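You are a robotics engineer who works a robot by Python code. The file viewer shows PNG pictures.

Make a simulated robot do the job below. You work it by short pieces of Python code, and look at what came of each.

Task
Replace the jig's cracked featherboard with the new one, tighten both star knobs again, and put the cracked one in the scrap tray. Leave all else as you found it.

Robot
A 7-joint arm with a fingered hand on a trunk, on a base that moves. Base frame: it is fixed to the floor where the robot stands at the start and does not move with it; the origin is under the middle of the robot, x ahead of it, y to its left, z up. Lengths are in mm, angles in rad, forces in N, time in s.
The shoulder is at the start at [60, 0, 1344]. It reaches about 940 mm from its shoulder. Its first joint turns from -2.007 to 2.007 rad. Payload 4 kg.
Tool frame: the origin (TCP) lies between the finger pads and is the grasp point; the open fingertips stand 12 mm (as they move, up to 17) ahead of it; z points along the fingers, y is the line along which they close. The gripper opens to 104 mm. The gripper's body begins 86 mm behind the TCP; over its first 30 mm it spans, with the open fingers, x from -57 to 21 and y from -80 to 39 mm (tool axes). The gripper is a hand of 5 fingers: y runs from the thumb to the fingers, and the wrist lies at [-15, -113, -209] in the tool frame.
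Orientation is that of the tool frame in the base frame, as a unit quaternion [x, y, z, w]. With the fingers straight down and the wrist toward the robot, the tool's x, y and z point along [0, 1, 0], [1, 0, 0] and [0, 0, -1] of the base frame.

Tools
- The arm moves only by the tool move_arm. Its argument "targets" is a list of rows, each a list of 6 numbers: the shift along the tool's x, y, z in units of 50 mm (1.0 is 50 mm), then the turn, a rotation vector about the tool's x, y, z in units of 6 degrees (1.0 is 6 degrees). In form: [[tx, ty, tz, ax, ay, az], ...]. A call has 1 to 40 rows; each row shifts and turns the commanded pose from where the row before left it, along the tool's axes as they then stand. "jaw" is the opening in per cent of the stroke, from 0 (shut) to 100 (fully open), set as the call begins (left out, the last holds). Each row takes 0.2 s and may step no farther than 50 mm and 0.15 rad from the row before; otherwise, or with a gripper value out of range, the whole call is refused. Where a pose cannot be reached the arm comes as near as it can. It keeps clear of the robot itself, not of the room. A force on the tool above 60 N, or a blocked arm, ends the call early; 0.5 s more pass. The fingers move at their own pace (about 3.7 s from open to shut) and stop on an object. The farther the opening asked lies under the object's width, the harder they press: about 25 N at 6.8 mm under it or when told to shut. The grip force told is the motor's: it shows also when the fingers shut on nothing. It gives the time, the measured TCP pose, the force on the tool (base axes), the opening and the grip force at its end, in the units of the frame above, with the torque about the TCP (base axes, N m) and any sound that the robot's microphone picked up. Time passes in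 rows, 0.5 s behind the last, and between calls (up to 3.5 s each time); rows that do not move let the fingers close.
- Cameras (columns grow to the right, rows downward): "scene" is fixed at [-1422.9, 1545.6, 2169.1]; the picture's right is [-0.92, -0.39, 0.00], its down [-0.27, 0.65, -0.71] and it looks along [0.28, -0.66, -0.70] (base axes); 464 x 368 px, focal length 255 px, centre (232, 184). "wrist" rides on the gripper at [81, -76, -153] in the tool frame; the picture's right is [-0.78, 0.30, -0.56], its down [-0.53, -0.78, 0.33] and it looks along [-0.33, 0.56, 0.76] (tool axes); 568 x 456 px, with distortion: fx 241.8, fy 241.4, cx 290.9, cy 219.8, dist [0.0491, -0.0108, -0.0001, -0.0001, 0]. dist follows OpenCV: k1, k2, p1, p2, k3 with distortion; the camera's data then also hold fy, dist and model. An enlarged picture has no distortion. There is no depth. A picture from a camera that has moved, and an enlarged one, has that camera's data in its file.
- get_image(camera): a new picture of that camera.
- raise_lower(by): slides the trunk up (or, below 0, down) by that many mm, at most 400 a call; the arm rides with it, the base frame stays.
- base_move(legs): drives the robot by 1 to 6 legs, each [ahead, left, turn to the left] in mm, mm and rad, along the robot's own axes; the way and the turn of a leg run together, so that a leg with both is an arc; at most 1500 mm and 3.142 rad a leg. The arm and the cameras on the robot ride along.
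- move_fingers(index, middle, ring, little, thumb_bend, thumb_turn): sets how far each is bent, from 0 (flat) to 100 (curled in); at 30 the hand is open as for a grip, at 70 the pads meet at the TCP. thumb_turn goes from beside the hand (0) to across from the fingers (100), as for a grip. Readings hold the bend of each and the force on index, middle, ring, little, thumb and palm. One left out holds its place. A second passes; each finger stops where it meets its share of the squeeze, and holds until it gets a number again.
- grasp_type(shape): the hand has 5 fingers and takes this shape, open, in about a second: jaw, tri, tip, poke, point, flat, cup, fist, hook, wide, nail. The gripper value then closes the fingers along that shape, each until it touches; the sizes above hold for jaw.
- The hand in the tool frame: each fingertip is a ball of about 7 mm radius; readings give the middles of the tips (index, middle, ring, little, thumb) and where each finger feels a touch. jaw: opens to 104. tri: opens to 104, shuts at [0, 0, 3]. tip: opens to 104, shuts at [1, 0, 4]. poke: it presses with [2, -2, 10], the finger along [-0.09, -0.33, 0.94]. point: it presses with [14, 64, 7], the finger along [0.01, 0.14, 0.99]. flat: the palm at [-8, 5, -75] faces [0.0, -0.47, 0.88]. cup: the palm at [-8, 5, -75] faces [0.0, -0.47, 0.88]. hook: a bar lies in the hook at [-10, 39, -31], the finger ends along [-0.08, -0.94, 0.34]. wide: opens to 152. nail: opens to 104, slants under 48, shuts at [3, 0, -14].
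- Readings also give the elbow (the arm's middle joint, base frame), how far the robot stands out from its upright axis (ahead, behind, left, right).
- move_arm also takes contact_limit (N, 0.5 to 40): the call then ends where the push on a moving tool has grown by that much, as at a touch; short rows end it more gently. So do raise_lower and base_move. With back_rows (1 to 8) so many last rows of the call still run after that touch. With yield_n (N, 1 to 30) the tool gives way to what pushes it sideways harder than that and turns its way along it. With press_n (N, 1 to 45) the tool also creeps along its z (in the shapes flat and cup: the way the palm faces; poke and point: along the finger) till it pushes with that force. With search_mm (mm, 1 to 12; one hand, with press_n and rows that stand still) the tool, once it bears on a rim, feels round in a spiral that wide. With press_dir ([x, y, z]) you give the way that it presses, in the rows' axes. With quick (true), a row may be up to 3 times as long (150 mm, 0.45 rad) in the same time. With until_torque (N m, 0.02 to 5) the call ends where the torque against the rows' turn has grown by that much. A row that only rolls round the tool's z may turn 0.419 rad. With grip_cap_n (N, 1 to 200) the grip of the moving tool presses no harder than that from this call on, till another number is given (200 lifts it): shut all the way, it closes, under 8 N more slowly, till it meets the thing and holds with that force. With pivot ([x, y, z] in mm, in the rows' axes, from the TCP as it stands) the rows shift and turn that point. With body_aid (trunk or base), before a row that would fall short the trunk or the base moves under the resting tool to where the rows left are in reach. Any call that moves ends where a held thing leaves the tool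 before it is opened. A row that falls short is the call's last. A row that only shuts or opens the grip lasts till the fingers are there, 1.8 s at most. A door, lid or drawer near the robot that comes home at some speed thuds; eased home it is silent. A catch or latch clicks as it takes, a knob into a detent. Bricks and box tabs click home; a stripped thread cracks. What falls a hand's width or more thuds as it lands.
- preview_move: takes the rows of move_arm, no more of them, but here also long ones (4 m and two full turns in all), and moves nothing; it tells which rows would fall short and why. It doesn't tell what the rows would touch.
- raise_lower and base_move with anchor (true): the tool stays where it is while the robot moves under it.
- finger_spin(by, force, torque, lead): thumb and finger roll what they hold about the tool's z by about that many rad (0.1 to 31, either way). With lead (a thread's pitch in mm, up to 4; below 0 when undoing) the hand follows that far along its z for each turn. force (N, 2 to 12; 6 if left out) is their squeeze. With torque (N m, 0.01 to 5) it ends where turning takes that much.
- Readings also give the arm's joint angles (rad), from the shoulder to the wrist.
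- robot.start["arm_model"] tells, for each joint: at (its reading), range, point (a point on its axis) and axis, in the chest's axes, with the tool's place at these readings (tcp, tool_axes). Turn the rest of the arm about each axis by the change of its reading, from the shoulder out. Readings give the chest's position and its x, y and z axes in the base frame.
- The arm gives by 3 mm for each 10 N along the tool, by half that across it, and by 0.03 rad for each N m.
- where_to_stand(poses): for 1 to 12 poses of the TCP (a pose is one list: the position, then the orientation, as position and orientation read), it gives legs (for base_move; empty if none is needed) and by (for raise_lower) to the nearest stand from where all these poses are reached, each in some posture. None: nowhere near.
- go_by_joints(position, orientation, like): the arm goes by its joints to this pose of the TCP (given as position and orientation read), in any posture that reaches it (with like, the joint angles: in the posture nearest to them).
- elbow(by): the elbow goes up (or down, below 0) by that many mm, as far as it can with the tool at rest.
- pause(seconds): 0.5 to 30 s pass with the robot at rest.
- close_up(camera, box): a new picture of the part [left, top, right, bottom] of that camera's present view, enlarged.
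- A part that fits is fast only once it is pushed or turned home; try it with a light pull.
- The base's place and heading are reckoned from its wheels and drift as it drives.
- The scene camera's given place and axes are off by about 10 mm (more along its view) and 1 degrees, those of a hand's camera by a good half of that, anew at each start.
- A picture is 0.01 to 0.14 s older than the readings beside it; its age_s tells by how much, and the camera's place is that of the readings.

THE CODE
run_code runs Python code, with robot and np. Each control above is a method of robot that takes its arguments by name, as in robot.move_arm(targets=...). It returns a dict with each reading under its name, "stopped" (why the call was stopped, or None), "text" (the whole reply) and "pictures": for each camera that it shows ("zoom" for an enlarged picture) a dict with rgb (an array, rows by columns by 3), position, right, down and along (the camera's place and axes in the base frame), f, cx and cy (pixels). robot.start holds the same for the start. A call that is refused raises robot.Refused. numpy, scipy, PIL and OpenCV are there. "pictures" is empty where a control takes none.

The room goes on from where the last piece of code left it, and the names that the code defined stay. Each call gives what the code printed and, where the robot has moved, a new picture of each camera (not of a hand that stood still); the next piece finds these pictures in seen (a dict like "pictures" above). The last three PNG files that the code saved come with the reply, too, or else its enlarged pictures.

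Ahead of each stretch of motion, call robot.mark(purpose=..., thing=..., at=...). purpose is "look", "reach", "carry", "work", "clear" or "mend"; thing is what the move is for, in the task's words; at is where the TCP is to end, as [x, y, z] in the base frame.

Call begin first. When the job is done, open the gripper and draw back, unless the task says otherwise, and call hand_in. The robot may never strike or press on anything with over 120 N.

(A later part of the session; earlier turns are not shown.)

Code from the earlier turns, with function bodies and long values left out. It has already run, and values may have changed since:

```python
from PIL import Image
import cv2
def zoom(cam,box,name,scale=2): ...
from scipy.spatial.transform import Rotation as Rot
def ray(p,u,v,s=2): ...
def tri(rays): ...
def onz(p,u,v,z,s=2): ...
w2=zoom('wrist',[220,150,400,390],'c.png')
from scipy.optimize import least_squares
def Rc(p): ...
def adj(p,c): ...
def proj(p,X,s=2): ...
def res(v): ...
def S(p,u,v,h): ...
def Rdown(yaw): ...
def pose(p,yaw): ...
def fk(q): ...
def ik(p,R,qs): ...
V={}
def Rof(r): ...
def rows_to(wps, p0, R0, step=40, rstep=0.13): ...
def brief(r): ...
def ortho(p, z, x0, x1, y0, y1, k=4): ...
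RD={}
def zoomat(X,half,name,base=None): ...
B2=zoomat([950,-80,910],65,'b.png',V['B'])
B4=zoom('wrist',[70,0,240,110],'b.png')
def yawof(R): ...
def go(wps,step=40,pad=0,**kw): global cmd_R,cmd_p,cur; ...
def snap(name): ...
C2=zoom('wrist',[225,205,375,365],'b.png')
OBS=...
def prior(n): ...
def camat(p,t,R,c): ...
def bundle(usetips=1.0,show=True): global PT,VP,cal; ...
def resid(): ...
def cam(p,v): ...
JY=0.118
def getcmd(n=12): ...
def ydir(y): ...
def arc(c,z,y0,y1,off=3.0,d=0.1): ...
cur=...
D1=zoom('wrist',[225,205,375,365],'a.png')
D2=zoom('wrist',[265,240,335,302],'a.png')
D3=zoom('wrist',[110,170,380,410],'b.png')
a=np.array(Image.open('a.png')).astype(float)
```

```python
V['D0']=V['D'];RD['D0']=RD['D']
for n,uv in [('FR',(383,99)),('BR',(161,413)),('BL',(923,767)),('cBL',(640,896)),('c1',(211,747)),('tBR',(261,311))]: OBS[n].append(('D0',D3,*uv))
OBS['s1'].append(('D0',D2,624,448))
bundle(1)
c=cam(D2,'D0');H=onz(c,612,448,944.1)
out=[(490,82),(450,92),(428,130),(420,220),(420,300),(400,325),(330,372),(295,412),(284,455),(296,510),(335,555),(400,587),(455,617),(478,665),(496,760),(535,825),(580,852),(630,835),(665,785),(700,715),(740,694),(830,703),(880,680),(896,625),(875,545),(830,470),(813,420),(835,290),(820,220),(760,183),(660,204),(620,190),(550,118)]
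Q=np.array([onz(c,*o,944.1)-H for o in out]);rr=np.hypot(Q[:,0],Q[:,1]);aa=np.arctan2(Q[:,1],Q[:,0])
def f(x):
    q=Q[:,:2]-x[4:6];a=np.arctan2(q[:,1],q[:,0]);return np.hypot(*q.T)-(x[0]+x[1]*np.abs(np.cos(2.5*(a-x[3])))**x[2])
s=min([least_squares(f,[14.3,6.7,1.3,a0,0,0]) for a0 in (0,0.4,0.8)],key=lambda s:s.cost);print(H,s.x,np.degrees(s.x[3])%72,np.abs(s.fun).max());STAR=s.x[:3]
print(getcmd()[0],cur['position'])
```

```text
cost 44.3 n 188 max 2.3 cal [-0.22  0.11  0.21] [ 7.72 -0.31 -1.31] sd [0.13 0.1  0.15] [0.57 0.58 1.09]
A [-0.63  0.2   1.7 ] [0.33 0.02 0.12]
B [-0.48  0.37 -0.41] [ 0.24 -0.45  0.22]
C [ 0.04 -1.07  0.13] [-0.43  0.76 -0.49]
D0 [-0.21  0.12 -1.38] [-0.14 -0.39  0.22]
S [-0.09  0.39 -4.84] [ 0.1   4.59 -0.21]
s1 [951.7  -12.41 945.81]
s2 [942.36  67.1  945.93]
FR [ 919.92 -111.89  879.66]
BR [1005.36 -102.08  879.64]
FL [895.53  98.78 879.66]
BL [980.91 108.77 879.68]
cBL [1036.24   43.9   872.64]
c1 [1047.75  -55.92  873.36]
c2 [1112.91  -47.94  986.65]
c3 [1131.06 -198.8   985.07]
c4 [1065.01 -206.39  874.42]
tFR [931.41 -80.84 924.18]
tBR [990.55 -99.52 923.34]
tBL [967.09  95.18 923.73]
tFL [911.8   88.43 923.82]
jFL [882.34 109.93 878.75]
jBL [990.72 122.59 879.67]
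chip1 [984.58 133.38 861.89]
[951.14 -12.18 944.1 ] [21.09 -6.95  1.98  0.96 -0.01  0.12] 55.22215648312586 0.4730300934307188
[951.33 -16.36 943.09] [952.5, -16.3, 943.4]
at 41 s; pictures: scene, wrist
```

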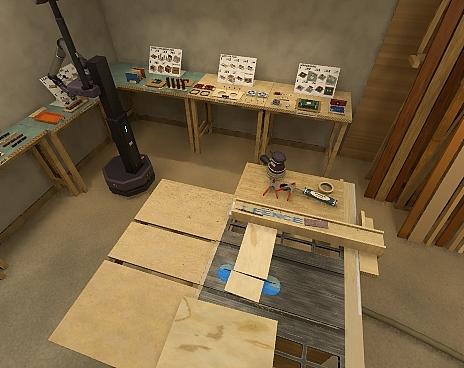

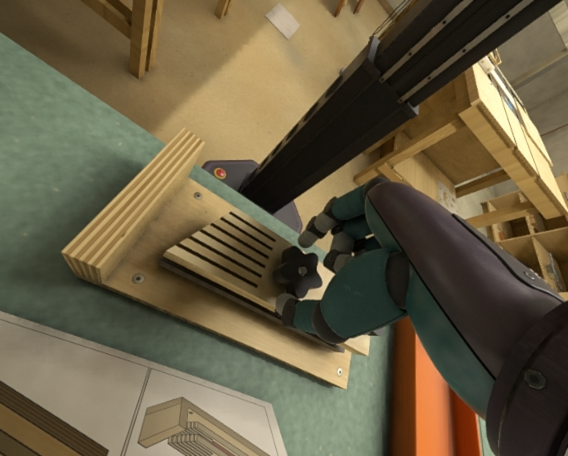

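```python
S1=np.array([951.7,-12.6]);S2=np.array([942.3,66.9]);JY=0.117
def toolcam(p): return camat(p,np.zeros(3),np.eye(3),cal)
def onx(p,u,v,x):
    o,d=ray(toolcam(p),u,v);return o+d*(x-o[0])/d[0]
print('jaw100',onx(w2,579,202,13.5),onx(w2,637,181,15))
print('jaw62',onx(C2,645,52,7.5),onx(C2,611,149,0.2),'thumb',onx(C2,479,688,9))
print('w41',onx(D1,632,98,7.5),onx(D1,596,209,0.3))
cmd_p=np.array([951.6,-16.0,943.0]);cmd_R=Rdown(3.2607)
def crank_wps(c,z,a0,turns,yaw,tip,pitch=1.25,r=23.5,n=10):
    R=Rdown(yaw);N=int(round(abs(turns)*n));w=[]
    for i in range(1,N+1):
        t=turns*i/N;a=a0+2*np.pi*t;rr=r if i<N else 22.0
        w.append((np.array([c[0]+rr*np.cos(a),c[1]+rr*np.sin(a),z+pitch*t])-R@tip,R))
    return w
for tip in ([0.7,58.7,2.0],[0.2,39.1,4.1]):
  for yaw in (0.12,0.45):
    w=[([951.6,-14,965],Rdown(2.8)),([951.6,-14,965],Rdown(1.5))]+crank_wps(S1,939,0,1,yaw,np.array(tip))
    print(tip,yaw,robot.preview_move(targets=rows_to(w,cmd_p,cmd_R,rstep=0.145))['text'][:300])
```

```text
jaw100 [ 13.5   53.01 -13.4 ] [ 15.    45.54 -36.41]
jaw62 [ 7.5  46.6  -9.87] [ 0.2  38.56  4.08] thumb [  9.   -46.29 -19.8 ]
w41 [  7.5   37.74 -10.31] [ 0.3  26.9   2.71]
[0.7, 58.7, 2.0] 0.12 every row is in reach
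fingertips at the last pose, as now bent (base frame): [[943.0, -18.0, 938.0], [912.0, -31.0, 990.0], [911.0, -47.0, 998.0], [912.0, -58.0, 1005.0], [886.0, -24.0, 939.0]]
[0.7, 58.7, 2.0] 0.45 every row is in reach
fingertips at the last pose, as now bent (base frame): [[946.0, -27.0, 938.0], [921.0, -49.0, 990.0], [926.0, -65.0, 998.0], [930.0, -75.0, 1005.0], [895.0, -52.0, 939.0]]
[0.2, 39.1, 4.1] 0.12 every row is in reach
fingertips at the last pose, as now bent (base frame): [[963.0, -15.0, 940.0], [932.0, -28.0, 992.0], [931.0, -44.0, 1000.0], [931.0, -55.0, 1007.0], [906.0, -21.0, 941.0]]
[0.2, 39.1, 4.1] 0.45 every row is in reach
fingertips at the last pose, as now bent (base frame): [[964.0, -18.0, 941.0], [939.0, -40.0, 993.0], [943.0, -56.0, 1001.0], [947.0, -66.0, 1008.0], [912.0, -43.0, 942.0]]
at 41 s; pictures: scene, wrist
```

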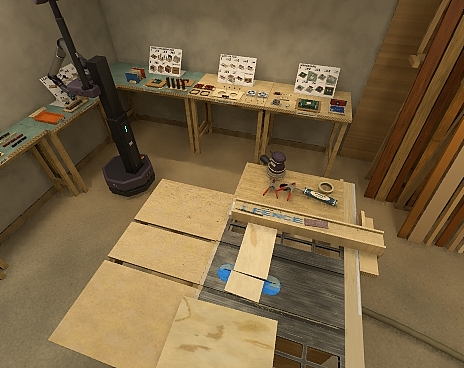

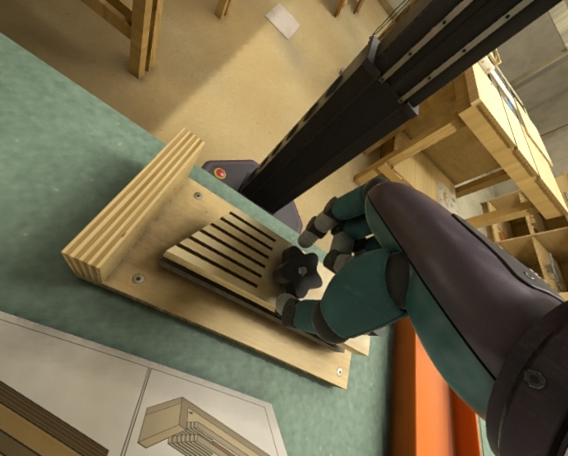

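```python
robot.mark(purpose='work',thing='star knob nearer the fence',at=[924,-34,947])
YC=0.3;a0=np.radians(55.2-72)
def tipat(c,a,r,z,yaw,tip): return np.array([c[0]+r*np.cos(a),c[1]+r*np.sin(a),z])-Rdown(yaw)@np.array(tip)
go([([951.6,-15,966],Rdown(2.9)),([948,-18,968],Rdown(1.5)),(tipat(S1,a0,22.5,958,YC,[0.5,51,3]),Rdown(YC))],jaw=85)
tip=np.array(cur['fingertips'][0])
go([(tipat(S1,a0,22.5,939.5,YC,tip),None,10)],contact_limit=5)
snap('E');E1=zoomat([*S1,940],50,'a.png',V['E'])
if not cur['stopped']:
    go(crank_wps(S1,939.5,a0,3,YC,tip))
snap('F');F1=zoomat([*S1,940],50,'b.png',V['F'])
```

```text
{'stopped': None, 'clock': 46.8, 'position': [925.0, -35.8, 962.5], 'orientation': [0.592, 0.806, 0.001, -0.003], 'ft_force': [-0.1, -0.6, -0.5], 'wrist_torque': [0.02, 0.0, 0.0], 'width': 88.6, 'grip_force': 0.1, 'finger forces': [0.1, 0.0, 0.1, 0.1, 0.1, 0.0], 'fingertips': [[0.0, 51.1, 3.3], [-8.8, -4.2, -47.2], [-25.0, -7.0, -54.7], [-35.8, -7.8, -61.3], [0.2, -52.2, 2.9]], 'joint angles': [1.375, 1.367, 0.794, 2.121, 0.349, -0.414, -1.73]}
  >> joints allow a turn about the tool's z of: [1.571, -3.491]
meas-cmd [ 0.33 -1.15  1.5 ] rot mrad [5.17 3.64 3.79]
{'stopped': None, 'clock': 48.0, 'position': [923.6, -34.4, 942.9], 'orientation': [0.592, 0.806, 0.002, -0.004], 'ft_force': [-0.8, 0.9, 0.8], 'wrist_torque': [0.05, 0.0, 0.02], 'width': 88.6, 'grip_force': 0.0, 'finger forces': [0.5, 0.1, 0.1, 0.1, 0.1, 0.0], 'fingertips': [[0.0, 51.1, 3.3], [-8.8, -4.2, -47.2], [-25.0, -7.0, -54.7], [-35.8, -7.8, -61.3], [0.2, -52.2, 2.9]], 'joint angles': [1.377, 1.429, 0.775, 2.093, 0.3, -0.428, -1.731]}
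  >> touch: [[0.3, 44.8, -1.4], -, -, -, -]
  >> joints allow a turn about the tool's z of: [1.396, -3.491]
meas-cmd [-0.82 -0.2   0.1 ] rot mrad [7.97 4.06 3.79]
cam tcp [923.4  -36.14 942.39] -cmd [-1.02 -1.94 -0.41] rot mrad [7.58 1.07 2.27] yaw 0.3023
{'stopped': None, 'clock': 54.5, 'position': [924.2, -35.3, 945.8], 'orientation': [0.594, 0.805, -0.001, -0.001], 'ft_force': [0.6, -2.7, 0.1], 'wrist_torque': [0.0, -0.01, -0.09], 'width': 90.2, 'grip_force': 0.1, 'finger forces': [1.8, 0.1, 0.0, 0.1, 0.0, 0.0], 'fingertips': [[-0.4, 53.9, 3.4], [-8.8, -4.2, -47.2], [-25.0, -7.0, -54.7], [-35.8, -7.8, -61.3], [0.2, -52.2, 2.9]], 'joint angles': [1.36, 1.403, 0.763, 2.103, 0.265, -0.433, -1.67]}
  >> touch: [[5.8, 49.6, -0.4], -, -, -, -]
  >> joints allow a turn about the tool's z of: [1.571, -3.491]
meas-cmd [ 0.26 -1.24 -0.75] rot mrad [-0.42  2.8  -0.61]
cam tcp [922.84 -35.53 945.26] -cmd [-1.1  -1.47 -1.29] rot mrad [ 2.83 -2.18 -2.44] yaw 0.2976
at 55 s; pictures: scene, wrist, a.png, b.png
```

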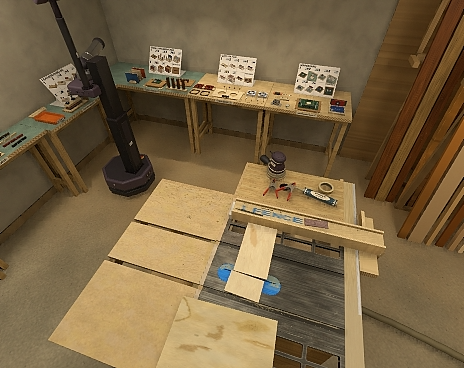

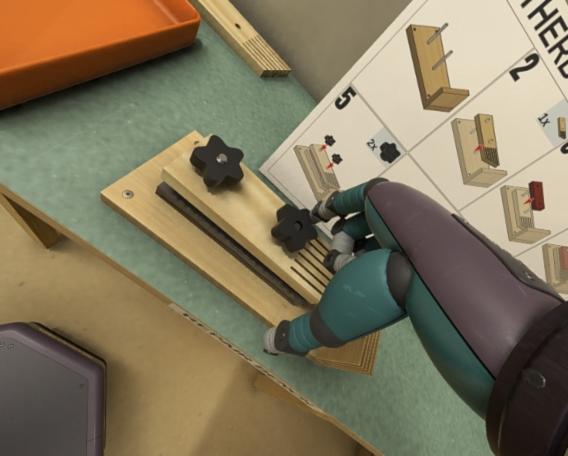

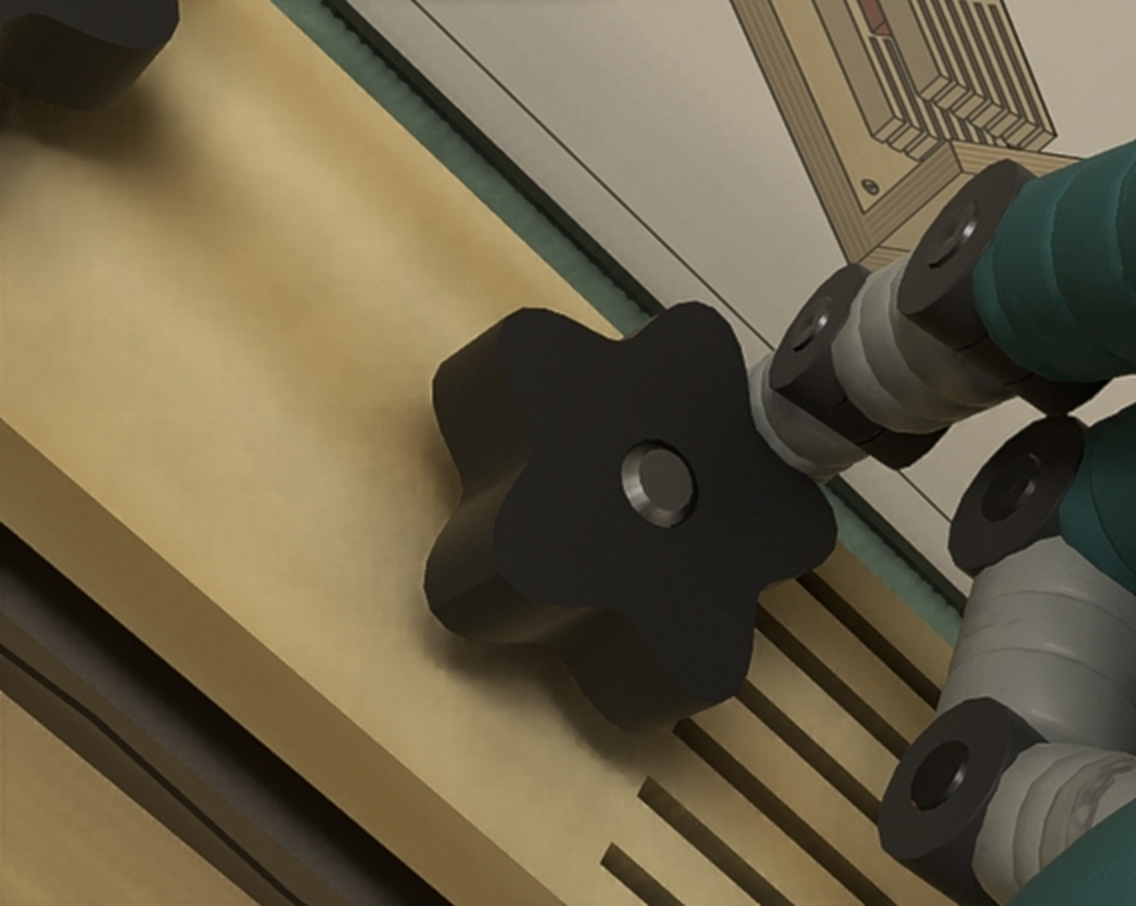

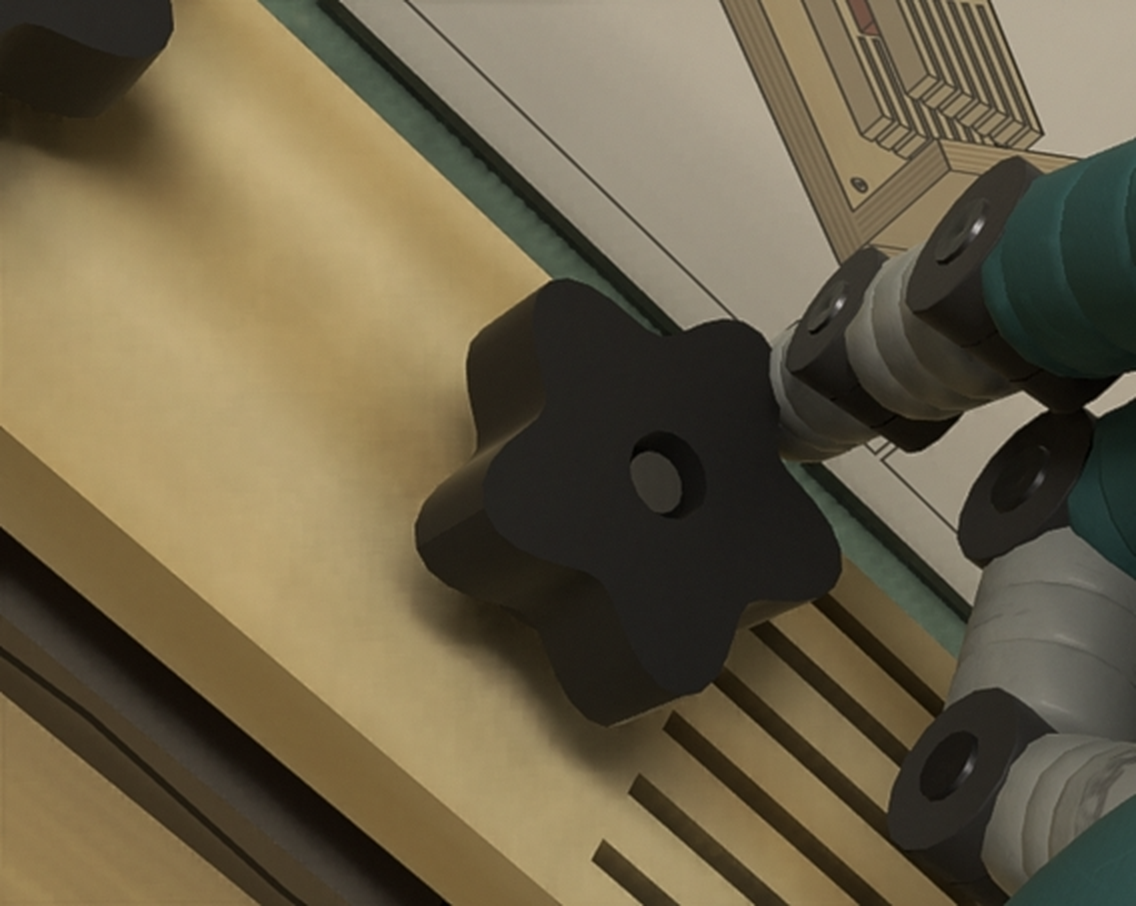

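```python
TIP=np.array([0,51.1,3.3])
def crank_wps(c,z,a0,turns,yaw=0.3,tip=TIP,pitch=1.25,rx=22.5,ry=20.0,n=10):
    R=Rdown(yaw);N=int(round(abs(turns)*n));w=[]
    for i in range(1,N+1):
        t=turns*i/N;a=a0+2*np.pi*t-yaw
        w.append((np.array([c[0],c[1],z+pitch*t])+R@(np.array([rx*np.sin(a),ry*np.cos(a),0])-tip),R))
    return w
def gam(name,g=0.6):
    a=np.array(Image.open(name)).astype(float);Image.fromarray((255*(a/255)**g).astype('u1')).save(name)
from scipy.ndimage import map_coordinates,gaussian_filter
def star(c,z,th,n=100,dr=0):
    a=np.linspace(0,2*np.pi,n,endpoint=False);r=17.6+3.5*np.cos(5*a)+dr
    return np.c_[c[0]+r*np.cos(a+th),c[1]+r*np.sin(a+th),np.full(n,z)]
def knobmask(p,c,z,th):
    m=np.zeros(p['rgb'].shape[:2],'u1')
    for h in np.linspace(0,11.5,9):
        cv2.fillPoly(m,[np.round((proj(p,star(c,z-h,th),1)-.5)*16).astype('i4')],1,shift=4)
    return m
def fitknob(p,c,z0,name=None,thr=62):
    g=p['rgb'].astype(float).max(2);d=np.clip((thr-g)/15,-1,1);best=None
    sc=lambda z,t:(knobmask(p,c,z,t)*d).sum()
    _,z,t=max((sc(z,t),z,t) for z in np.arange(z0-6,z0+6.1,2) for t in np.radians(np.arange(0,72,8)))
    for k in (1,0.3): _,z,t=max((sc(zz,tt),zz,tt) for zz in z+k*np.arange(-1.5,1.6,.5) for tt in t+k*np.radians(np.arange(-6,7,2)))
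    if name:
        im=(255*(p['rgb']/255.)**0.6).astype('u1');cv2.polylines(im,[np.round((proj(p,star(c,z,t),1)-.5)*16).astype('i4')],True,(0,255,0),1,cv2.LINE_AA,shift=4);Image.fromarray(im).save(name)
    print('knob top z %.2f lobe %.1f'%(z,np.degrees(t)%72));return z,t
fitknob(cam(B2,'B'),S1,944);fitknob(cam(C2,'C'),S1,944);fitknob(cam(E1,'E'),S1,945);fitknob(cam(F1,'F'),S1,948)
OFF=np.array([0.6,1.2])
go(crank_wps(S1+OFF,942.3,a0,4,pitch=1.1))
snap('G');G1=zoomat([*S1,948],35,'b.png',V['G']);gam('b.png')
fitknob(cam(G1,'G'),S1,952,'a.png')
```

```text
knob top z 943.80 lobe 60.8
knob top z 943.65 lobe 61.2
knob top z 945.00 lobe 19.4
knob top z 948.00 lobe 4.6
{'stopped': None, 'clock': 63.3, 'position': [922.5, -34.7, 949.4], 'orientation': [0.591, 0.807, 0.001, -0.001], 'ft_force': [0.2, -0.7, -1.1], 'wrist_torque': [-0.01, 0.01, -0.01], 'width': 90.5, 'grip_force': 0.1, 'finger forces': [0.5, 0.1, 0.0, 0.1, 0.0, 0.0], 'fingertips': [[0.1, 51.9, 3.8], [-8.8, -4.2, -47.2], [-25.0, -7.0, -54.7], [-35.8, -7.8, -61.3], [0.2, -52.2, 2.9]], 'joint angles': [1.353, 1.384, 0.757, 2.114, 0.253, -0.428, -1.644]}
  >> touch: [[3.0, 46.3, -1.3], -, -, -, -]
  >> joints allow a turn about the tool's z of: [1.571, -3.665]
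meas-cmd [-0.54 -1.08 -0.6 ] rot mrad [2.8  0.42 6.59]
cam tcp [920.93 -34.25 947.67] -cmd [-2.12 -0.63 -2.33] rot mrad [ 2.97 -0.38  2.3 ] yaw 0.3023
knob top z 949.00 lobe 20.0
at 63 s; pictures: scene, wrist, b.png, a.png
```

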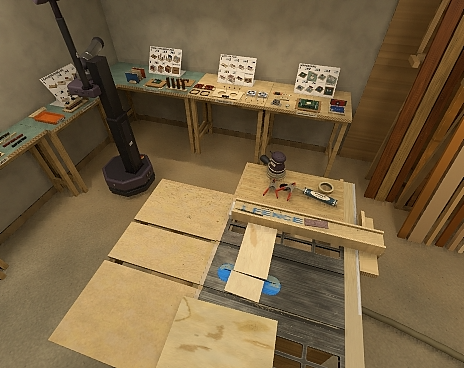

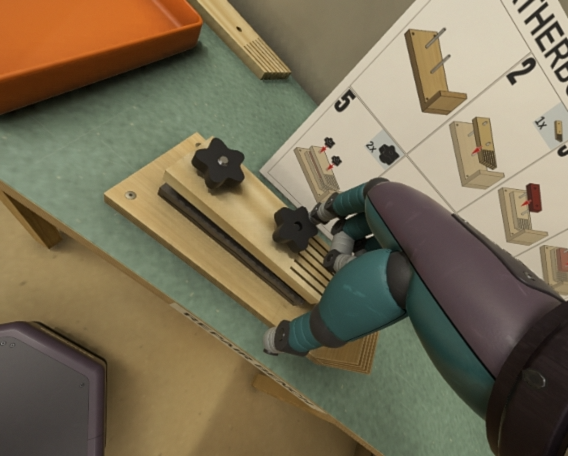

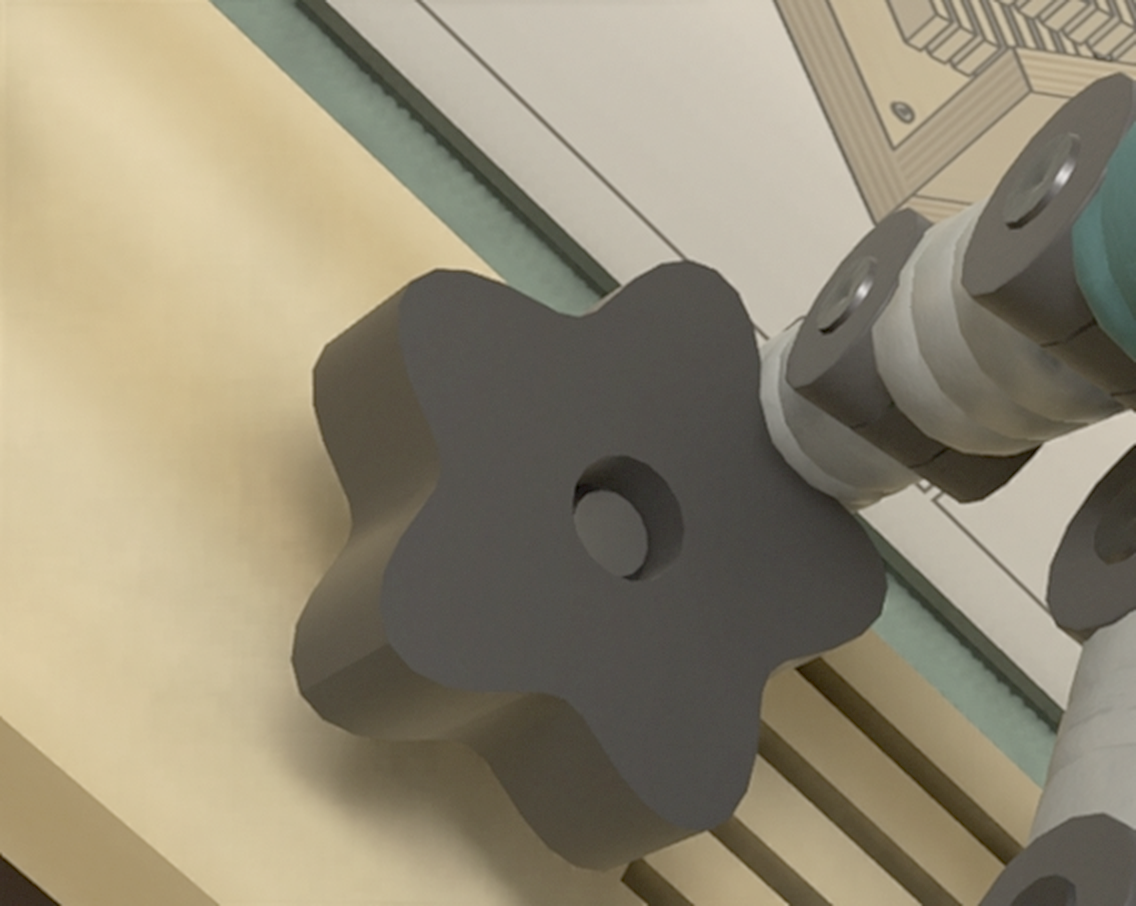

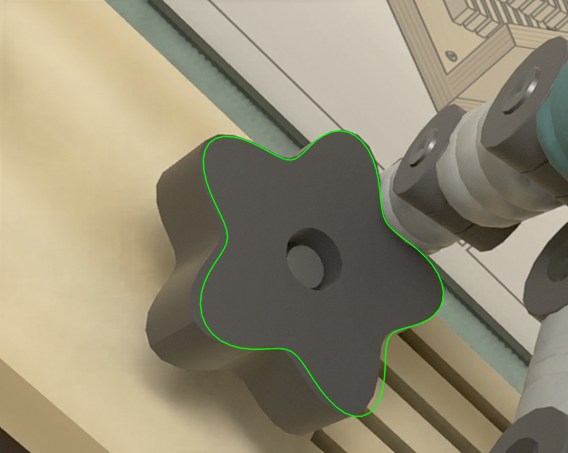

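```python
cmd_p=cmd_p+[-1.0,-1.0,-1.0]
y1=np.radians(-16);g1=np.array([*S1,946.3])-3*ydir(y1)
robot.mark(purpose='reach',thing='star knob nearer the fence',at=g1.tolist())
go([(g1,Rdown(y1),12)],jaw=45)
go([],pad=1,jaw=0,grip_cap_n=12)
snap('H');H1=zoom('wrist',[255,225,345,315],'a.png');gam('a.png')
robot.mark(purpose='carry',thing='star knob nearer the fence',at=[985,170,880])
go([(g1+[0,0,8],None,2)],pad=0,contact_limit=5)
snap('I');I1=zoom('wrist',[255,225,345,315],'b.png');gam('b.png')
```

```text
{'stopped': None, 'clock': 65.1, 'position': [949.6, -10.7, 946.4], 'orientation': [0.799, 0.601, 0.002, -0.002], 'ft_force': [0.5, -0.6, 0.4], 'wrist_torque': [-0.01, 0.0, 0.0], 'width': 47.2, 'grip_force': 0.0, 'finger forces': [0.0, 0.1, 0.1, 0.0, 0.1, 0.0], 'fingertips': [[-0.3, 30.8, 4.4], [-8.8, -4.2, -47.2], [-25.2, -6.2, -55.8], [-36.9, -8.2, -61.5], [1.0, -30.5, 2.6]], 'joint angles': [1.232, 1.592, 0.913, 2.133, 0.414, -1.065, -1.332]}
  >> joints allow a turn about the tool's z of: [1.047, -4.014]
meas-cmd [0.78 1.07 0.1 ] rot mrad [ 5.6  -0.79 -1.74]
{'stopped': None, 'clock': 66.5, 'position': [950.0, -10.4, 946.7], 'orientation': [0.798, 0.602, 0.002, -0.002], 'ft_force': [-1.3, -0.3, -0.8], 'wrist_torque': [-0.02, -0.03, -0.01], 'width': 34.3, 'grip_force': 5.2, 'finger forces': [4.1, 0.0, 0.0, 0.0, 4.3, 0.0], 'fingertips': [[0.4, 21.7, 3.3], [-9.4, -4.0, -55.4], [-25.4, -7.0, -61.7], [-35.9, -6.8, -68.0], [0.2, -24.8, 2.9]], 'joint angles': [1.23, 1.59, 0.913, 2.131, 0.415, -1.065, -1.333]}
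  >> mean force: [-0.01, -0.37, 0.1]
  >> touch: [[1.3, 17.9, 3.3], -, -, -, [-0.6, -19.7, 2.9]]
  >> joints allow a turn about the tool's z of: [1.047, -4.014]
meas-cmd [1.18 1.37 0.4 ] rot mrad [ 5.6  -0.79  1.06]
cam tcp [947.8  -10.59 946.12] -cmd [-1.02  1.18 -0.18] rot mrad [ 4.8  -1.92 -0.29] yaw -0.2795
{'stopped': None, 'clock': 68.0, 'position': [948.9, -11.3, 955.3], 'orientation': [0.798, 0.602, 0.002, -0.002], 'ft_force': [0.1, -0.3, -0.4], 'wrist_torque': [-0.02, 0.02, 0.02], 'width': 33.9, 'grip_force': 5.5, 'finger forces': [4.1, 0.0, 0.1, 0.0, 4.5, 0.0], 'fingertips': [[-0.5, 21.8, 3.5], [-8.0, -2.8, -58.4], [-24.8, -3.5, -63.9], [-37.2, -5.4, -70.2], [-0.1, -24.9, 1.7]], 'joint angles': [1.232, 1.569, 0.927, 2.147, 0.438, -1.066, -1.333]}
  >> touch: [[0.7, 18.2, 4.1], -, -, -, [0.6, -18.4, 2.6]]
  >> joints allow a turn about the tool's z of: [1.222, -4.189]
meas-cmd [0.08 0.47 1.  ] rot mrad [ 5.6  -0.79  1.06]
cam tcp [948.49 -11.11 954.86] -cmd [-0.33  0.66  0.56] rot mrad [ 1.5  -0.16  1.38] yaw -0.2779
at 68 s; pictures: scene, wrist, a.png, b.png
```

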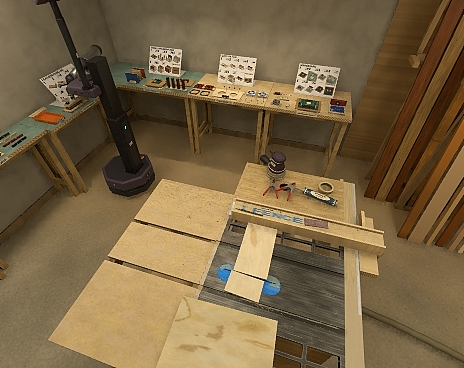

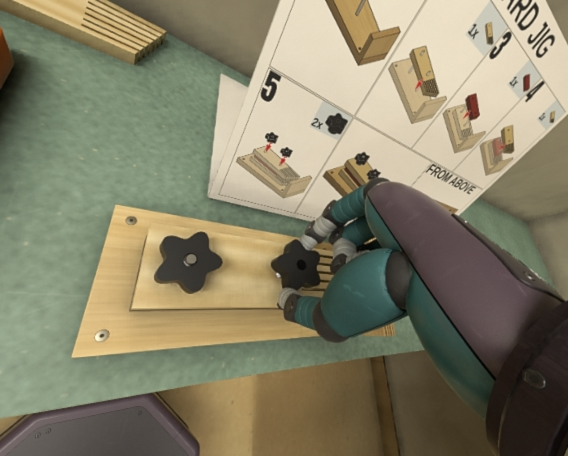

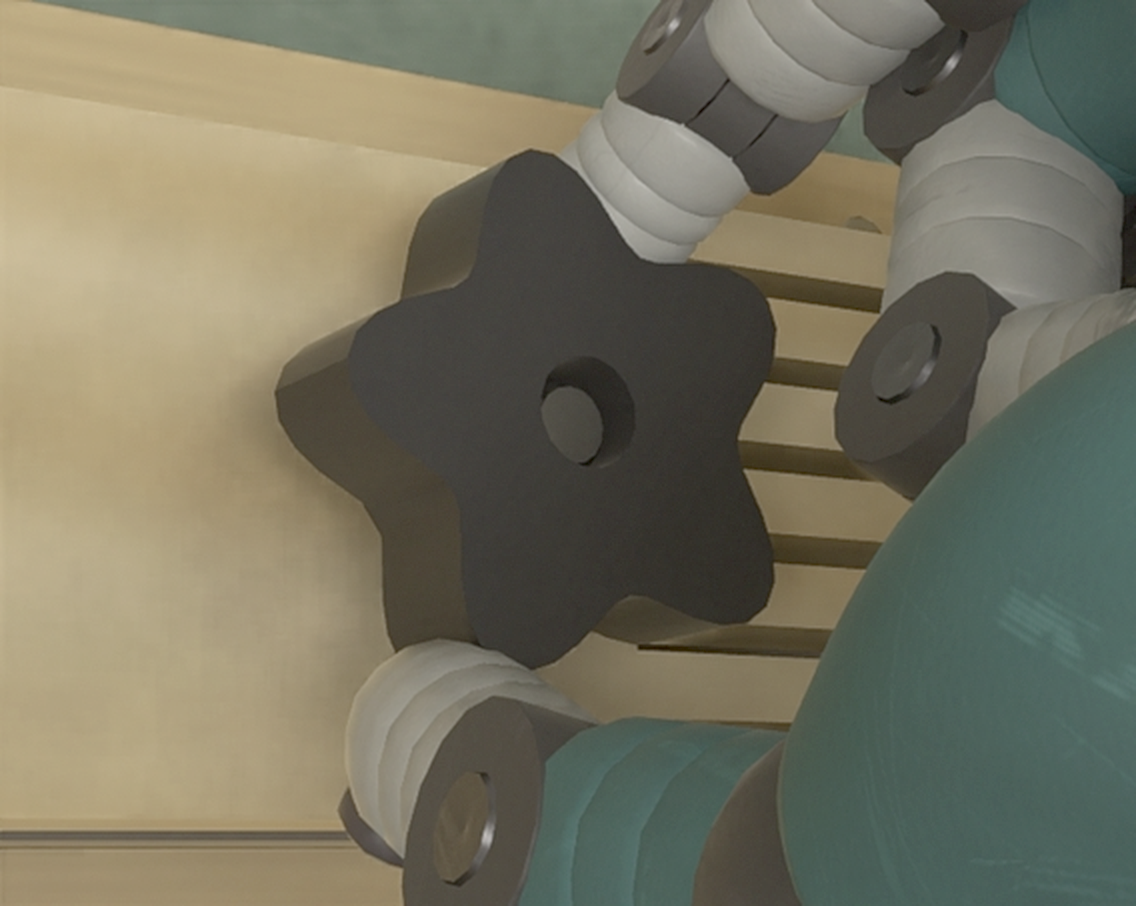

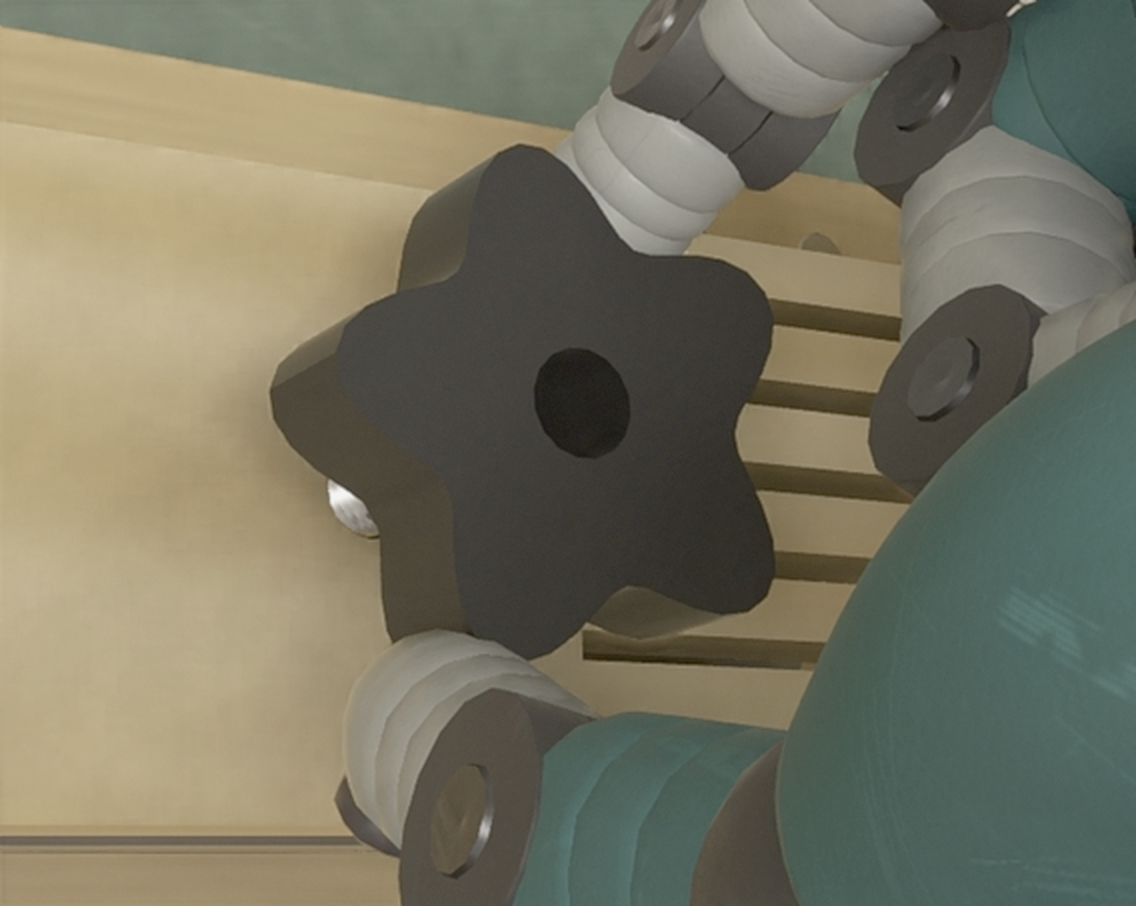

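```python
def orthog(p,z,x0,x1,y0,y1,k,name,grid=50):
    im=ortho(p,z,x0,x1,y0,y1,k).copy()
    for x in range(int(np.ceil(x0/grid)*grid),int(x1),grid):
        v=int((x1-x)*k);cv2.line(im,(0,v),(im.shape[1],v),(0,255,255),1);cv2.putText(im,str(x),(2,v-2),0,0.45,(255,255,0),1)
    for y in range(int(np.ceil(y0/grid)*grid),int(y1),grid):
        u=int((y1-y)*k);cv2.line(im,(u,0),(u,im.shape[0]),(0,255,255),1);cv2.putText(im,str(y),(u+2,12),0,0.45,(255,255,0),1)
    Image.fromarray(im).save(name)
orthog(cam(V['B'],'B'),862.5,780,1280,-400,420,1.4,'a.png')
b=cam(B4,'B')
print('new',[onz(b,*q,877.5) for q in [(188,80),(576,373),(792,642),(995,598)]],onz(b,780,688,862.5),'tray',onz(b,287,555,862.5),onz(b,0,747,862.5),'back edge',onz(b,285,0,862.5),onz(b,1135,710,862.5))
```

```text
new [array([1162.53,  306.26,  877.5 ]), array([1176.53,  227.71,  877.5 ]), array([1159.87,  158.86,  877.5 ]), array([1219.16,  143.21,  877.5 ])] [1161.2   158.86  862.5 ] tray [1097.5   227.55  862.5 ] [1024.04  217.97  862.5 ] back edge [1217.44  332.67  862.5 ] [1243.65  107.33  862.5 ]
at 68 s; pictures: a.png
```

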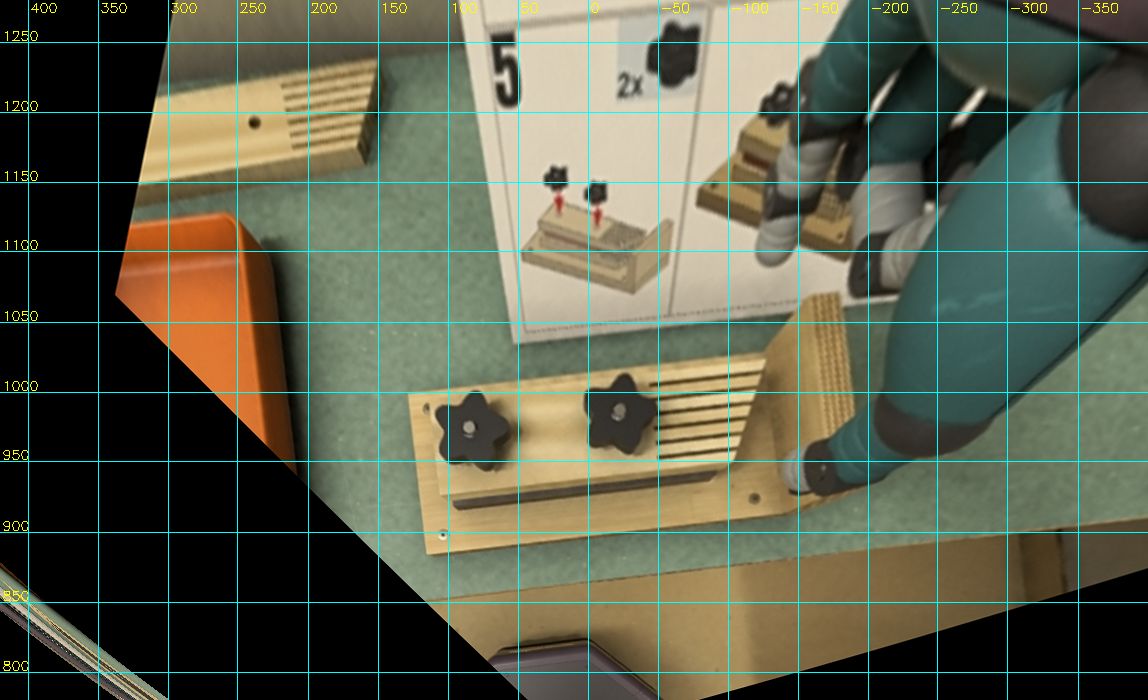

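```python
K1=np.array([1090,155.]);K2=np.array([1012,172.])
robot.mark(purpose='carry',thing='star knob nearer the fence',at=[1090,155,881])
go([(g1+[0,0,24],None,6),(g1+[3,6,42],None,20),([1000,95,985],Rdown(-0.05)),([1070,148,940],Rdown(0.1)),([*K1,892],Rdown(0.12),25)])
go([([*K1,878],None,2)],contact_limit=2.5)
snap('K1');J1=zoom('wrist',[255,225,345,315],'b.png');gam('b.png')
```

```text
{'stopped': None, 'clock': 71.1, 'position': [1089.2, 157.0, 893.4], 'orientation': [0.664, 0.748, 0.001, -0.002], 'ft_force': [0.2, 0.6, 0.0], 'wrist_torque': [0.01, -0.03, -0.02], 'width': 32.9, 'grip_force': 5.0, 'finger forces': [4.1, 0.0, 0.0, 0.0, 4.0, 0.0], 'fingertips': [[0.6, 22.9, 3.8], [-7.7, -2.4, -58.1], [-24.8, -3.5, -63.9], [-37.2, -5.4, -70.2], [0.3, -24.0, 3.1]], 'joint angles': [0.682, 1.724, 1.004, 1.578, 0.597, -0.792, -1.634]}
  >> touch: [[1.2, 18.2, 4.3], -, -, -, [1.1, -17.6, 3.2]]
  >> joints allow a turn about the tool's z of: [2.967, -2.793]
meas-cmd [-0.8  2.   1.4] rot mrad [ 4.15  1.67 -1.16]
{'stopped': None, 'clock': 73.0, 'position': [1090.1, 155.8, 878.3], 'orientation': [0.664, 0.748, 0.001, -0.002], 'ft_force': [-0.2, 1.6, 0.5], 'wrist_torque': [-0.01, 0.02, -0.03], 'width': 32.9, 'grip_force': 5.7, 'finger forces': [4.0, 0.0, 0.0, 0.0, 3.9, 0.0], 'fingertips': [[0.6, 22.9, 3.8], [-7.7, -2.4, -58.1], [-24.8, -3.5, -63.9], [-37.2, -5.4, -70.2], [0.3, -24.0, 3.1]], 'joint angles': [0.674, 1.751, 0.988, 1.546, 0.569, -0.773, -1.62]}
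  >> touch: [[0.9, 17.3, 4.5], -, -, -, [1.2, -19.0, 3.4]]
  >> joints allow a turn about the tool's z of: [1.571, -2.618]
meas-cmd [0.1 0.8 0.3] rot mrad [ 4.15  1.67 -1.16]
cam tcp [1089.8   155.37  877.5 ] -cmd [-0.2   0.37 -0.5 ] rot mrad [ 5.25 -2.06 -3.67] yaw 0.1163
at 73 s; pictures: scene, wrist, b.png
```

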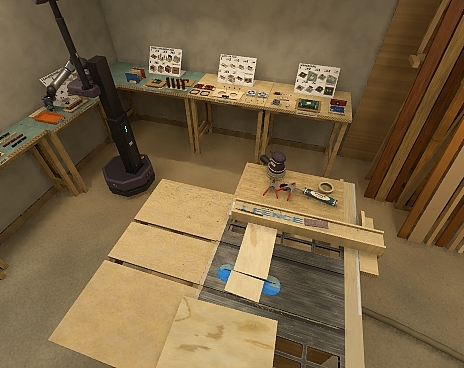

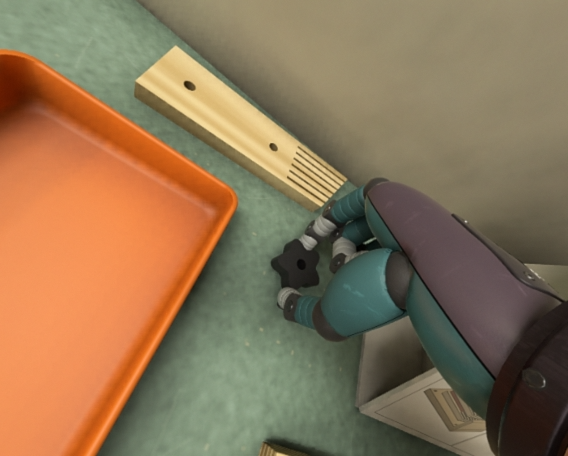

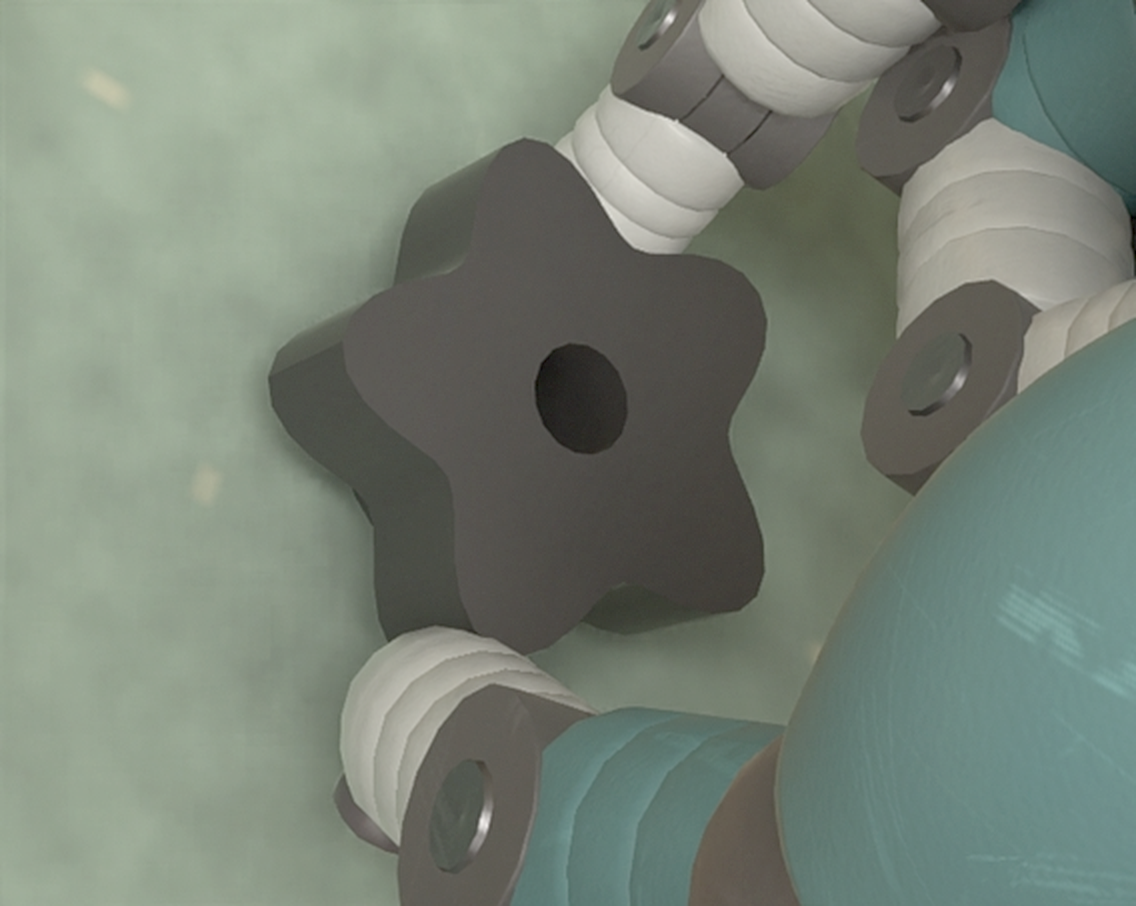

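```python
N1=zoom('wrist',[125,35,355,215],'c.png')
go([([*K1,876.5],None,0.75)],pad=3,contact_limit=2.5)
```

```text
{'stopped': None, 'clock': 74.2, 'position': [1090.6, 157.5, 877.9], 'orientation': [0.664, 0.748, 0.002, -0.002], 'ft_force': [0.4, 0.0, 0.7], 'wrist_torque': [0.01, -0.01, 0.0], 'width': 33.4, 'grip_force': 5.2, 'finger forces': [4.2, 0.0, 0.1, 0.0, 4.0, 0.0], 'fingertips': [[0.6, 22.9, 3.8], [-7.7, -2.4, -58.1], [-24.8, -3.5, -63.9], [-37.2, -5.4, -70.2], [0.3, -24.0, 3.1]], 'joint angles': [0.672, 1.754, 0.986, 1.545, 0.565, -0.773, -1.616]}
  >> mean force: [0.73, -0.15, 1.15]
  >> touch: [[1.0, 18.6, 4.3], -, -, -, [1.0, -17.7, 3.1]]
  >> joints allow a turn about the tool's z of: [1.396, -2.618]
meas-cmd [0.6 2.5 1.4] rot mrad [ 5.65  0.34 -1.16]
at 74 s; pictures: scene, wrist, c.png
```

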